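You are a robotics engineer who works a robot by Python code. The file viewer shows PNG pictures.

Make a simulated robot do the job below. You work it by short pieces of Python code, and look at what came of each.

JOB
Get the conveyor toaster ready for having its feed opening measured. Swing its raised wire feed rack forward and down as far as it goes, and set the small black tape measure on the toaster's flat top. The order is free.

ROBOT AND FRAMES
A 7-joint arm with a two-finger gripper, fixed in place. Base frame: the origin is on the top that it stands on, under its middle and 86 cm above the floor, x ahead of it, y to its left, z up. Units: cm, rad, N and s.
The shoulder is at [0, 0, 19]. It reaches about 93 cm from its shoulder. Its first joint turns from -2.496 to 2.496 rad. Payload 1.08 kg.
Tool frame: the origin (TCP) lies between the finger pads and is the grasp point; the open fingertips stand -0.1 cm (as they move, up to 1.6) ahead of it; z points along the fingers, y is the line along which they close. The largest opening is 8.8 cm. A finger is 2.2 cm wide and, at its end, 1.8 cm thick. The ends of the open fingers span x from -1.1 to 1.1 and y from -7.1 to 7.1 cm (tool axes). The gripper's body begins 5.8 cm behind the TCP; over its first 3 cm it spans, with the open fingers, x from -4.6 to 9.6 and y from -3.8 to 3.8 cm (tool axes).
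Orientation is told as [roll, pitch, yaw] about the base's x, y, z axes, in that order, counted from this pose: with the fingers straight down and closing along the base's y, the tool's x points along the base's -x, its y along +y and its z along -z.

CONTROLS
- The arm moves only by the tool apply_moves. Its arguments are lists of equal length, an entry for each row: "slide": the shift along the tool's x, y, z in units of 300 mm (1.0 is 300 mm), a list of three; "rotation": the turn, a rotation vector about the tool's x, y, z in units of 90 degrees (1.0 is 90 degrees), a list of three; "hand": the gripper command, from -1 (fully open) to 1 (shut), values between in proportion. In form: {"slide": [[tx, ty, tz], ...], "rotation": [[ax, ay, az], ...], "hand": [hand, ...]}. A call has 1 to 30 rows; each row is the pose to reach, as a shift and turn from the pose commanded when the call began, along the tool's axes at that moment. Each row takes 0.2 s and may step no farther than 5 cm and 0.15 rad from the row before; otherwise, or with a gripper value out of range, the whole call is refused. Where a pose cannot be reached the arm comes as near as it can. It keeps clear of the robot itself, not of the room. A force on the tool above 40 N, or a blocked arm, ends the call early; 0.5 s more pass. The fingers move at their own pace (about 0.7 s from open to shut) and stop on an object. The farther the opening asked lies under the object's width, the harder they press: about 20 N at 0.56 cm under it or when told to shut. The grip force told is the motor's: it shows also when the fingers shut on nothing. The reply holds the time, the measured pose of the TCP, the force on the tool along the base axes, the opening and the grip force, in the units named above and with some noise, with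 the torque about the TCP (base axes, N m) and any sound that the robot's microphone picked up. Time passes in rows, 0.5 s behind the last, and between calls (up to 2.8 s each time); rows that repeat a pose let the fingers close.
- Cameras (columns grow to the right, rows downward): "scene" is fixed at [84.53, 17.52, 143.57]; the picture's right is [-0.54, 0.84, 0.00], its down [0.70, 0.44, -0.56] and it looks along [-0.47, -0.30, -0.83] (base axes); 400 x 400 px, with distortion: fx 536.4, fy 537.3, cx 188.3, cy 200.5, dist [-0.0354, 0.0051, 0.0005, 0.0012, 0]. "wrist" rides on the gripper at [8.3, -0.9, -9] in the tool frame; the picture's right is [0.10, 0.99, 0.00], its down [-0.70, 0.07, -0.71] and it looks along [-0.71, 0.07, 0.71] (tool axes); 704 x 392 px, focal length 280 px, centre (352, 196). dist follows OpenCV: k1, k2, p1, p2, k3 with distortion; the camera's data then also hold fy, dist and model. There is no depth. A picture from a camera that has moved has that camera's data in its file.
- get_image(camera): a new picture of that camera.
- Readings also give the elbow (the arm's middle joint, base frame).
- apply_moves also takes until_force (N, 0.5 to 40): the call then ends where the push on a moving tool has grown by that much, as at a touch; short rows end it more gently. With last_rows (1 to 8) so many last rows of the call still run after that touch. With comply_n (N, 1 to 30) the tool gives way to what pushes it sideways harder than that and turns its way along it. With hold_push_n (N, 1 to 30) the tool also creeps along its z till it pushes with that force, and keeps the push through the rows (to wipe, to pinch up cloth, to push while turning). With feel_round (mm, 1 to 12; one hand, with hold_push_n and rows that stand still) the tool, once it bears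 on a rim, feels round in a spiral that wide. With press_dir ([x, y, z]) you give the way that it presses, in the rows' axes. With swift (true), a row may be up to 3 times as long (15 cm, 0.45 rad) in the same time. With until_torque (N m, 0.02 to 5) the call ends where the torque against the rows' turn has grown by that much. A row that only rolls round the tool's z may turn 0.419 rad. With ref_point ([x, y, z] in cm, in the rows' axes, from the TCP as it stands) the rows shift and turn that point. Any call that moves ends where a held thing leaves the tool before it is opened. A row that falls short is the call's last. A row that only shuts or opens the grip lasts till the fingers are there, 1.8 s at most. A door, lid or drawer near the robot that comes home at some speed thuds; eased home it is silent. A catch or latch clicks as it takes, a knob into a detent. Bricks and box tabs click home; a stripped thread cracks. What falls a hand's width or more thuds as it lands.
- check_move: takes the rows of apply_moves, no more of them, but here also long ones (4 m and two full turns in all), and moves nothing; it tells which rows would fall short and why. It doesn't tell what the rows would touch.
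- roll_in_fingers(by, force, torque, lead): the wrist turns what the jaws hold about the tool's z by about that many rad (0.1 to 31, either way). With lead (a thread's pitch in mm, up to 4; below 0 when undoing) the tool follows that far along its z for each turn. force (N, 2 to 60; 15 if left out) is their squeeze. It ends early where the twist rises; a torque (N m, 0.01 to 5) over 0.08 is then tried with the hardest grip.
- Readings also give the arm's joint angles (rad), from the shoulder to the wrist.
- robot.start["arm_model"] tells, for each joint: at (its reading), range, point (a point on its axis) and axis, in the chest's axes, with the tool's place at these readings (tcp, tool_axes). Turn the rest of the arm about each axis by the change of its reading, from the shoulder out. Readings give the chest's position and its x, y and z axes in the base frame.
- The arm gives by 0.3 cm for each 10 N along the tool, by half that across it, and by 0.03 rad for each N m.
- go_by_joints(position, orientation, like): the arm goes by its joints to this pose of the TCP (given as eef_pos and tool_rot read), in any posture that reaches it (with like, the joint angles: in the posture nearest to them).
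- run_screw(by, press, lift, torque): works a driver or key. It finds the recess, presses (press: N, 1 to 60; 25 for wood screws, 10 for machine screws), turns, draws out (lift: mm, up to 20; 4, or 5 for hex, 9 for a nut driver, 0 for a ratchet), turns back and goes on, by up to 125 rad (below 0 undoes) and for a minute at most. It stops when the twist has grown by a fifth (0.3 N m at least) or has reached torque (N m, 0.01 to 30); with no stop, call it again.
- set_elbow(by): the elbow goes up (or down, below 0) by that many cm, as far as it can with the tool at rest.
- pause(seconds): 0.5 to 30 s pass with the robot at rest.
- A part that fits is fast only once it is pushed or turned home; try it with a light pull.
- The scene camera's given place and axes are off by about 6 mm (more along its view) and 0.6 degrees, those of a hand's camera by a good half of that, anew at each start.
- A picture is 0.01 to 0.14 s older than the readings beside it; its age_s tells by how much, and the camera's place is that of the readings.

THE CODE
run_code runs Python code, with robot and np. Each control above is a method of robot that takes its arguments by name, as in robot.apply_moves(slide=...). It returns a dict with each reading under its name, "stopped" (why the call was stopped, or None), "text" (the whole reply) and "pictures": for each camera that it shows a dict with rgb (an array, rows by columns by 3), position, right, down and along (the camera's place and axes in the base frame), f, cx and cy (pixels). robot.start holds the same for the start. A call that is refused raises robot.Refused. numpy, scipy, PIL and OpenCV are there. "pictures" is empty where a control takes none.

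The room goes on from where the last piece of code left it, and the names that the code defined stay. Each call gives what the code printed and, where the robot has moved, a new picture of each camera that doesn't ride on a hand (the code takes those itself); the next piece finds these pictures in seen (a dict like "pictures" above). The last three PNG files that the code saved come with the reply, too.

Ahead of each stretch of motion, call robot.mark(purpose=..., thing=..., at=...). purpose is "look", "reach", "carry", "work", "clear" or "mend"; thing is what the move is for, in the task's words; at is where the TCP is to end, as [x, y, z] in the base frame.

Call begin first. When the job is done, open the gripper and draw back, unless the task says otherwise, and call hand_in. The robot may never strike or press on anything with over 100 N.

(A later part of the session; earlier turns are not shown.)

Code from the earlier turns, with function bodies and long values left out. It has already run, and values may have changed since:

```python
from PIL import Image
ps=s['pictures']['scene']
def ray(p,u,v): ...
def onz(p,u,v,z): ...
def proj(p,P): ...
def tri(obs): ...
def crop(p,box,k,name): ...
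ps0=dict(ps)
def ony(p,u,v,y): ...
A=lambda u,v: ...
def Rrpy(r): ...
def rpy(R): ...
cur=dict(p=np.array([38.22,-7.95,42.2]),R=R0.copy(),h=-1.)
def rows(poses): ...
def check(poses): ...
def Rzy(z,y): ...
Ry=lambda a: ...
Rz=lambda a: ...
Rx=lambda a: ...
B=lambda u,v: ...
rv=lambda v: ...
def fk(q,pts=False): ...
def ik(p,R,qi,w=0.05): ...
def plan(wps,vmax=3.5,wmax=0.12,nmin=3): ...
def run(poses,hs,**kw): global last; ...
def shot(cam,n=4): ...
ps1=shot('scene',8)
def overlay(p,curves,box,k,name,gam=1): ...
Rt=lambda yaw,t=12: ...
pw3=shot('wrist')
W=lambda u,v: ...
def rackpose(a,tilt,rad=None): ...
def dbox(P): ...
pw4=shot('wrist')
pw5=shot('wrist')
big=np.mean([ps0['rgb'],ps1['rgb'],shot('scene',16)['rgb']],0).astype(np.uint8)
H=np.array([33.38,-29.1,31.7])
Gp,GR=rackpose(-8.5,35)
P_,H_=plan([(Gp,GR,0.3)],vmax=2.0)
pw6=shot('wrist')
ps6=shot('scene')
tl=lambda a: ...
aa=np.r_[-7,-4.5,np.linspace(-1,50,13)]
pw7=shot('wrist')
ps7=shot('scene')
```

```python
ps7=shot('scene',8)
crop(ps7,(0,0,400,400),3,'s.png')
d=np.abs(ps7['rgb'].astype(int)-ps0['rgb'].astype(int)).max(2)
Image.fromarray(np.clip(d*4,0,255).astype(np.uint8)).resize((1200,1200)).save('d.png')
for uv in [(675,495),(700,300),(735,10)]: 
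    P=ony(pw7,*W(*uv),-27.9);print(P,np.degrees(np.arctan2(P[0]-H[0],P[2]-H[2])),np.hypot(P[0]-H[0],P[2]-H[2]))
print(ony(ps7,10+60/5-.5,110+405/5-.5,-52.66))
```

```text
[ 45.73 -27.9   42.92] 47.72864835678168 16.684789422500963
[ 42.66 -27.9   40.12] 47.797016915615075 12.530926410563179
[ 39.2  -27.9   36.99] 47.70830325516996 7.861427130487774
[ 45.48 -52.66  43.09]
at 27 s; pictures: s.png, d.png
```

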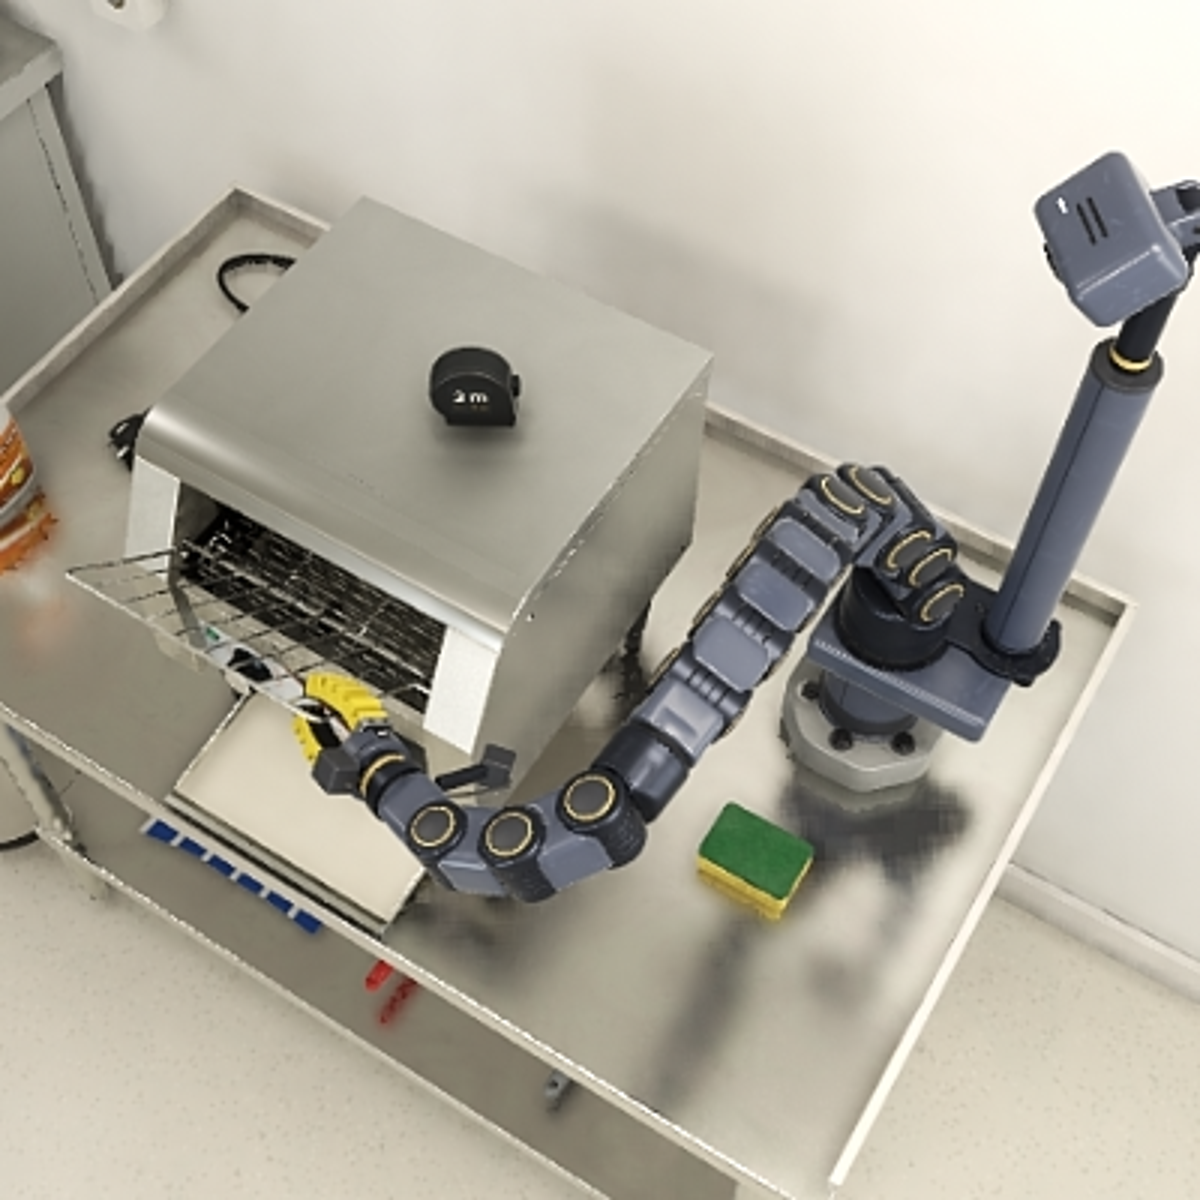

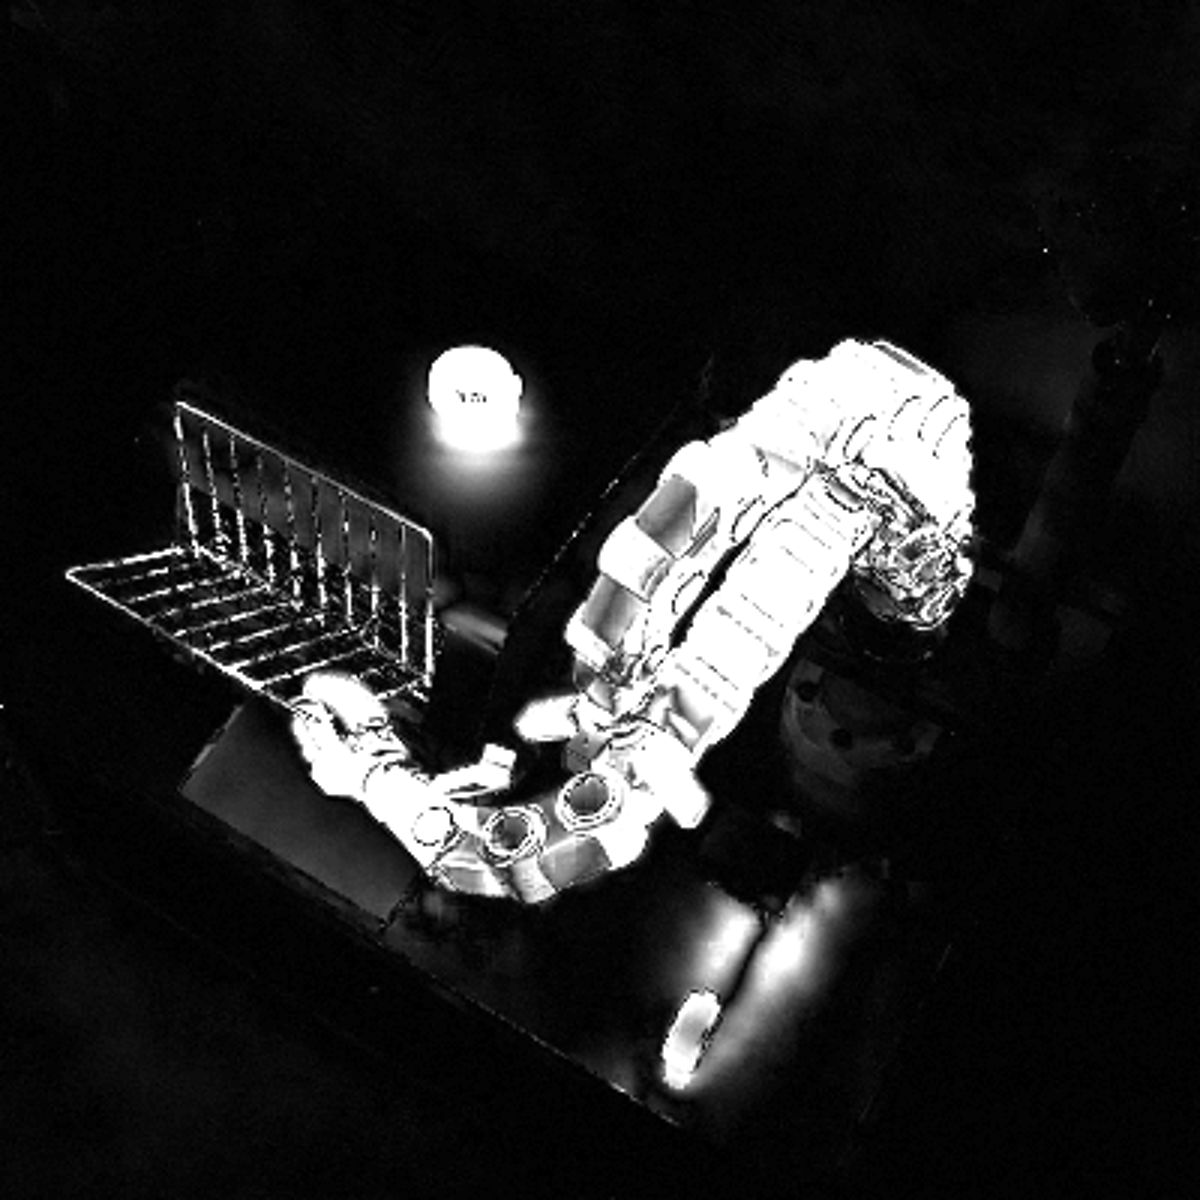

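```python
robot.mark(purpose='work',thing='wire feed rack',at=list(rackpose(56,tl(56))[0]))
aa=np.r_[np.arange(50.7,55,0.7),np.arange(56,80,1.3)]
r=run([rackpose(a,tl(a)) for a in aa],[0.86]*len(aa),until_force=3.5)
pw8=shot('wrist');crop(pw8,(0,0,704,392),2,'w.png')
ps8=shot('scene',8);crop(ps8,(10,110,210,310),5,'s.png')
print(np.degrees(np.arctan2(cur['p'][0]-H[0],cur['p'][2]-H[2])))
d=np.abs(ps8['rgb'].astype(int)-ps7['rgb'].astype(int)).max(2)
Image.fromarray(np.clip(d*4,0,255).astype(np.uint8)).resize((1000,1000)).save('d.png')
```

```text
t: 28.2
eef_pos: [44.55, -29.1, 40.9]
tool_rot: [-1.238, -0.609, -0.55]
ft_force: [-0.5, 1.0, 0.4]
moment: [0.0, -0.02, 0.0]
width: 0.89
grip_force: 4.2
joint angles: [0.496, 0.309, -0.274, 0.175, -0.939, 0.599, 0.831]
elbow: [33.57, -4.13, 50.04]
joints allow a turn about the tool's z of: [2.269, -3.84]
chest position: [-0.0, 0.05, 27.47]
chest axes: [[1.0, 0.0, 0.0], [0.0, 1.0, 0.0], [0.0, 0.0, 1.0]]
stopped in row 3: the force on the tool changed by as much as was asked; the commanded pose now lies on the row's line, as far along as the tool got
50.5239444455193
at 28 s; pictures: scene, w.png, s.png, d.png
```

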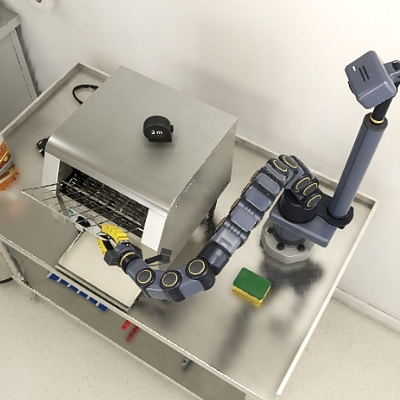

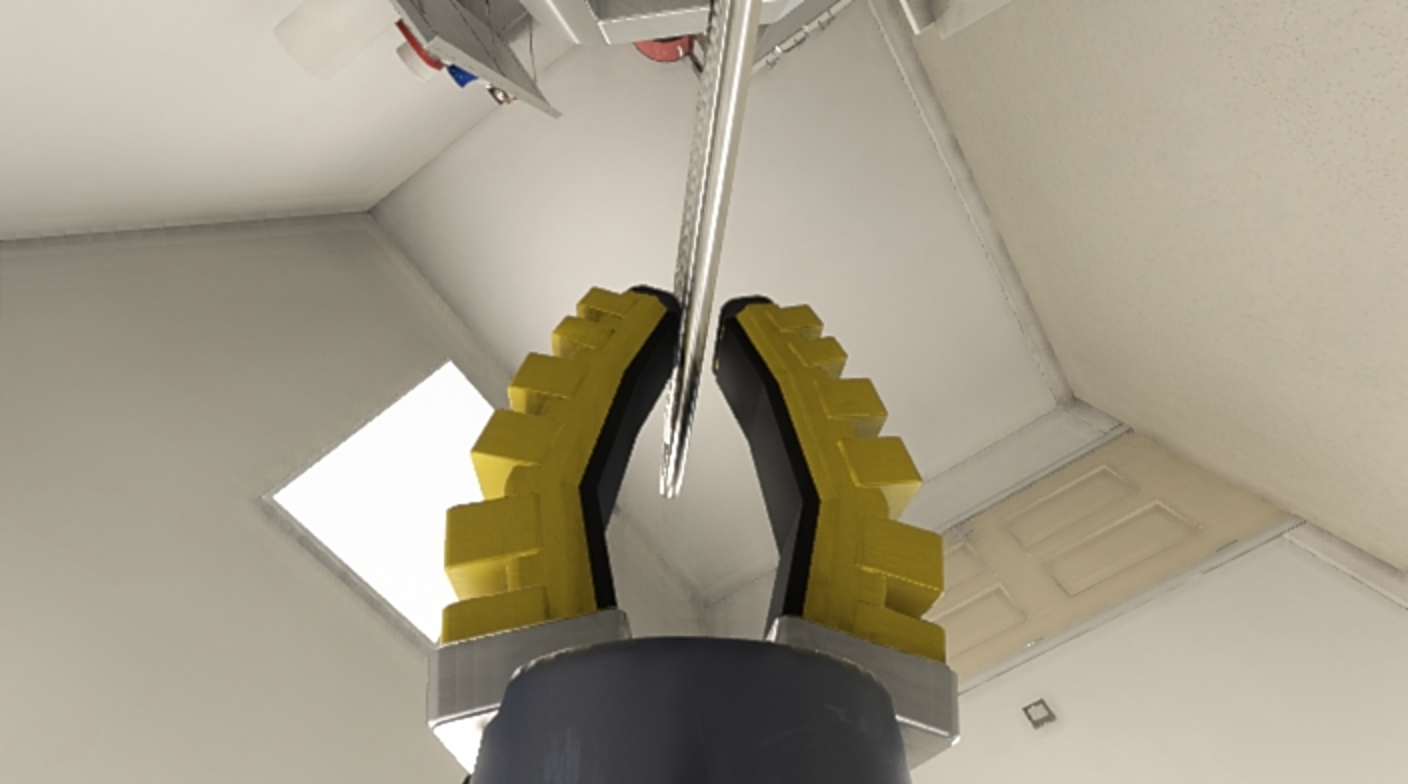

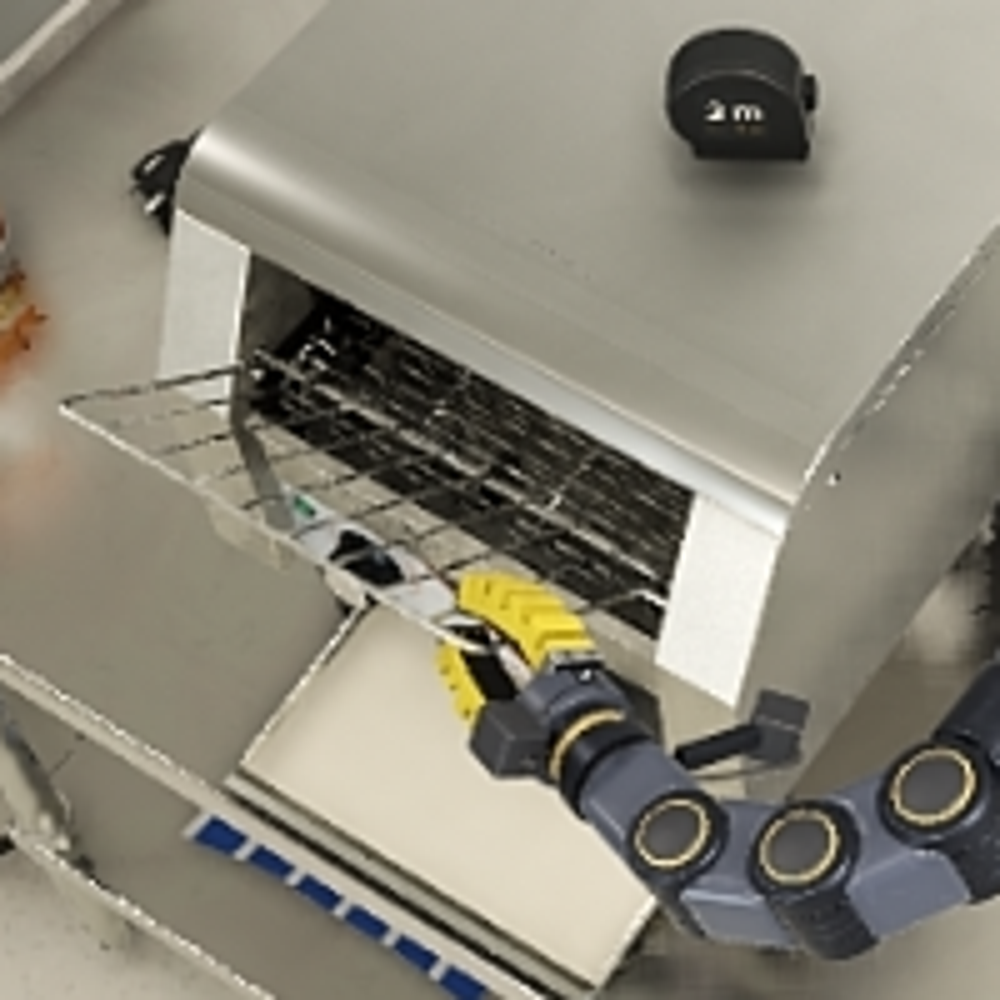

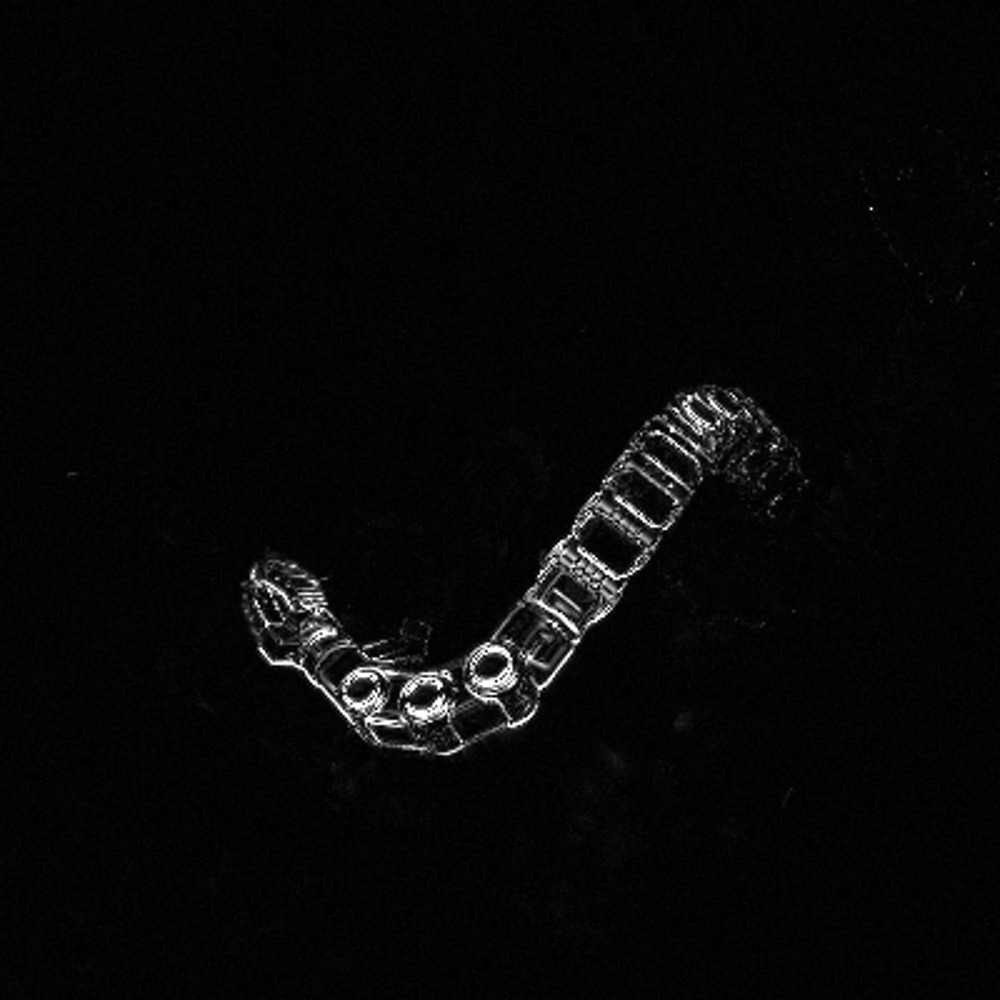

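```python
R=cur['R'];p=cur['p'].copy()
w1=p-R[:,2]*1.0-R[:,1]*0.3
w2=p-R[:,2]*7
w3=np.array([46.5,-14.5,46.0]);R3=Rz(18)@R
P_,H_=plan([(w1,R,0.2),(w2,Rz(4)@R,-0.4),(w3,R3,-1)],vmax=3)
c=check(P_);print(c)
if c.startswith('every'):
    robot.mark(purpose='clear',thing='wire feed rack',at=list(w3))
    r=run([(p-R[:,1]*0.15,R)]+P_,[0.2]+[min(h,0.2) for h in H_])
    pw9=shot('wrist');crop(pw9,(0,0,704,392),2,'w.png')
    ps9=shot('scene',8);crop(ps9,(0,0,400,400),3,'s.png')
    d=np.abs(ps9['rgb'].astype(int)-ps8['rgb'].astype(int)).max(2)
    Image.fromarray(np.clip(d*4,0,255).astype(np.uint8)).resize((1000,1000)).save('d.png')
```

```text
every row is in reach
t: 30.4
eef_pos: [46.45, -14.54, 46.12]
tool_rot: [-1.244, -0.601, -0.227]
ft_force: [-0.2, 0.2, -0.3]
moment: [-0.02, 0.03, -0.02]
width: 8.57
grip_force: 0.4
joint angles: [0.297, 0.216, -0.365, 0.222, -0.723, 0.571, 0.763]
elbow: [28.62, 7.4, 54.61]
joints allow a turn about the tool's z of: [2.269, -3.84]
chest position: [-0.0, 0.05, 27.47]
chest axes: [[1.0, 0.0, 0.0], [0.0, 1.0, 0.0], [0.0, 0.0, 1.0]]
at 30 s; pictures: scene, w.png, s.png, d.png
```

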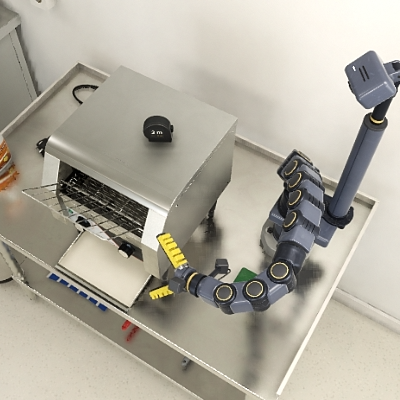

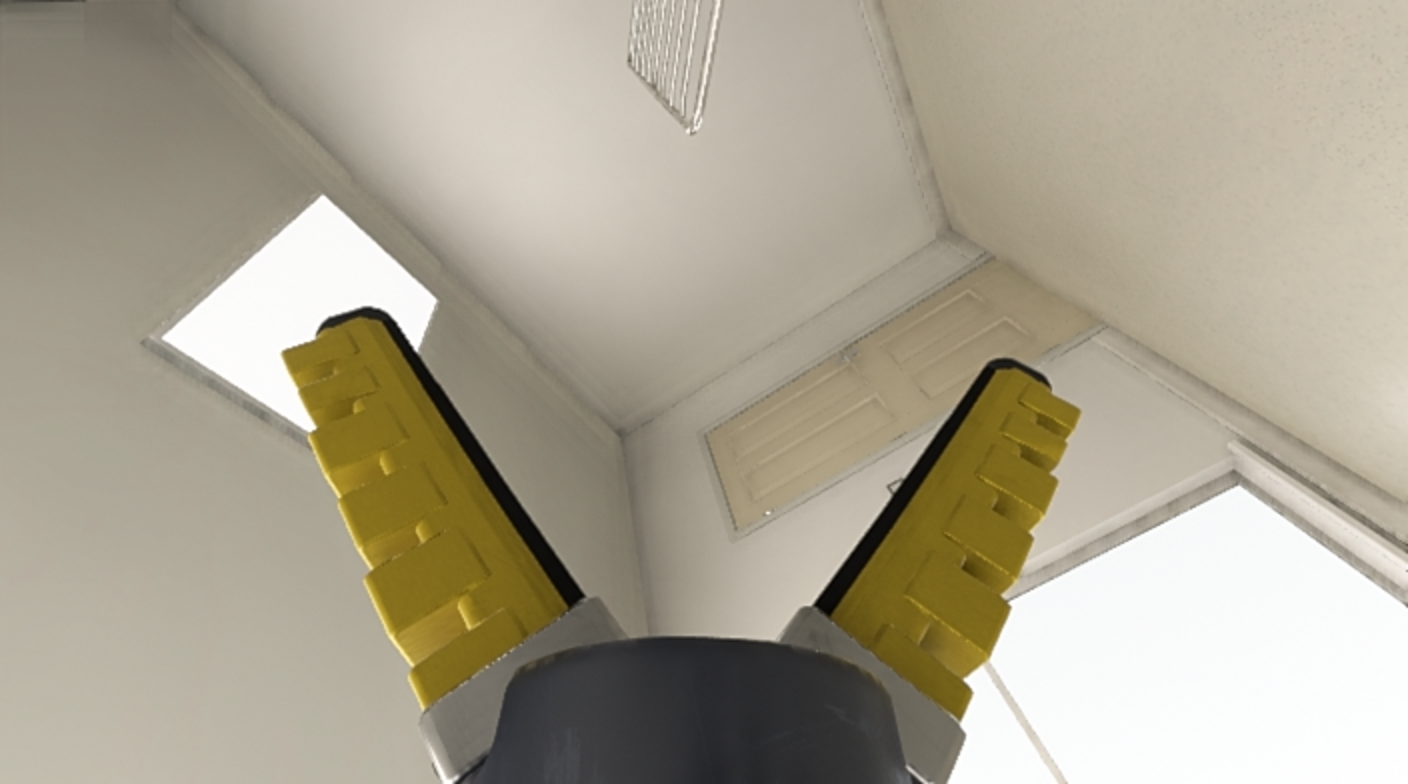

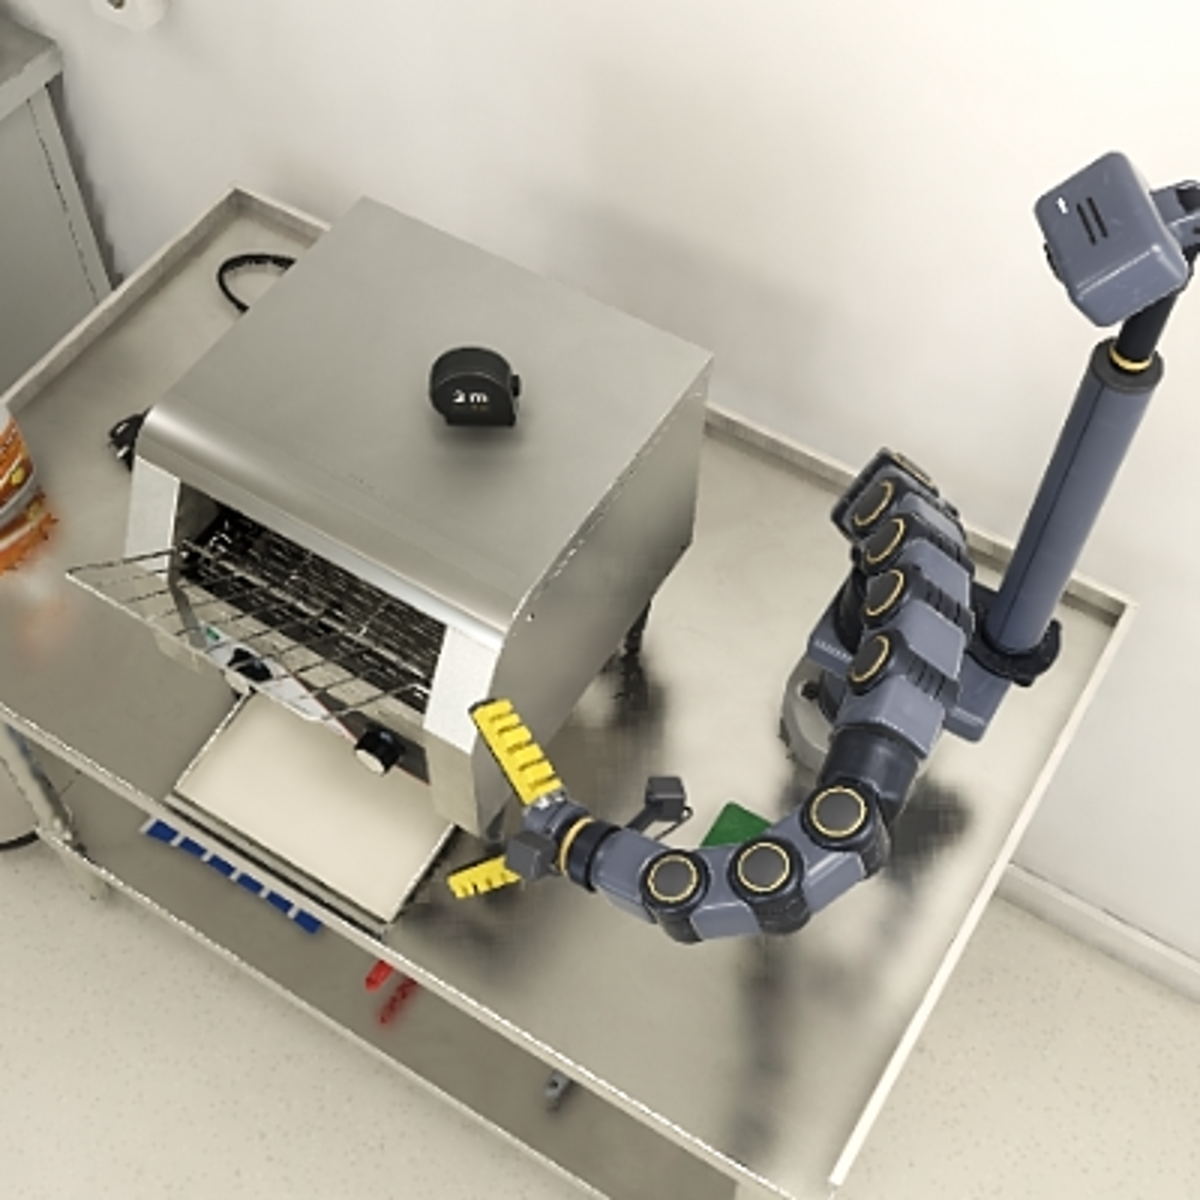

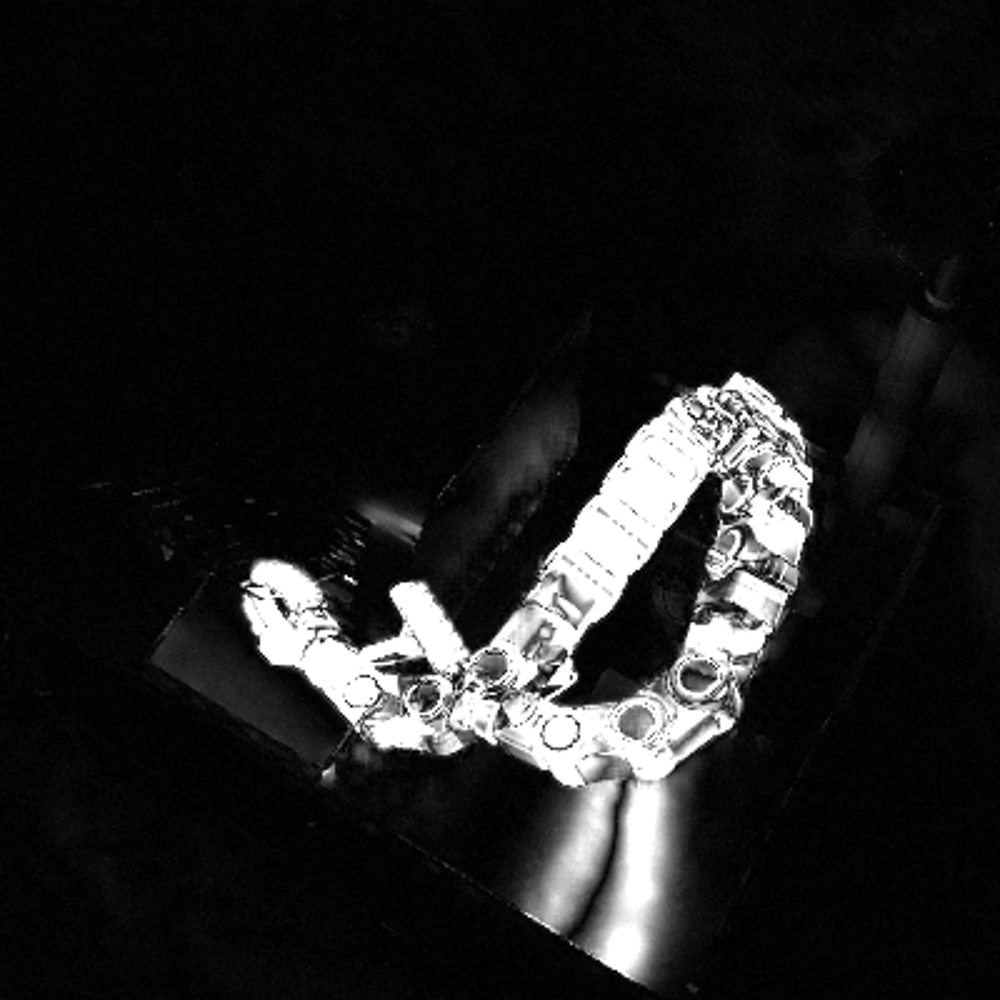

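Request:
hand_in()

```text
Handed in.
```

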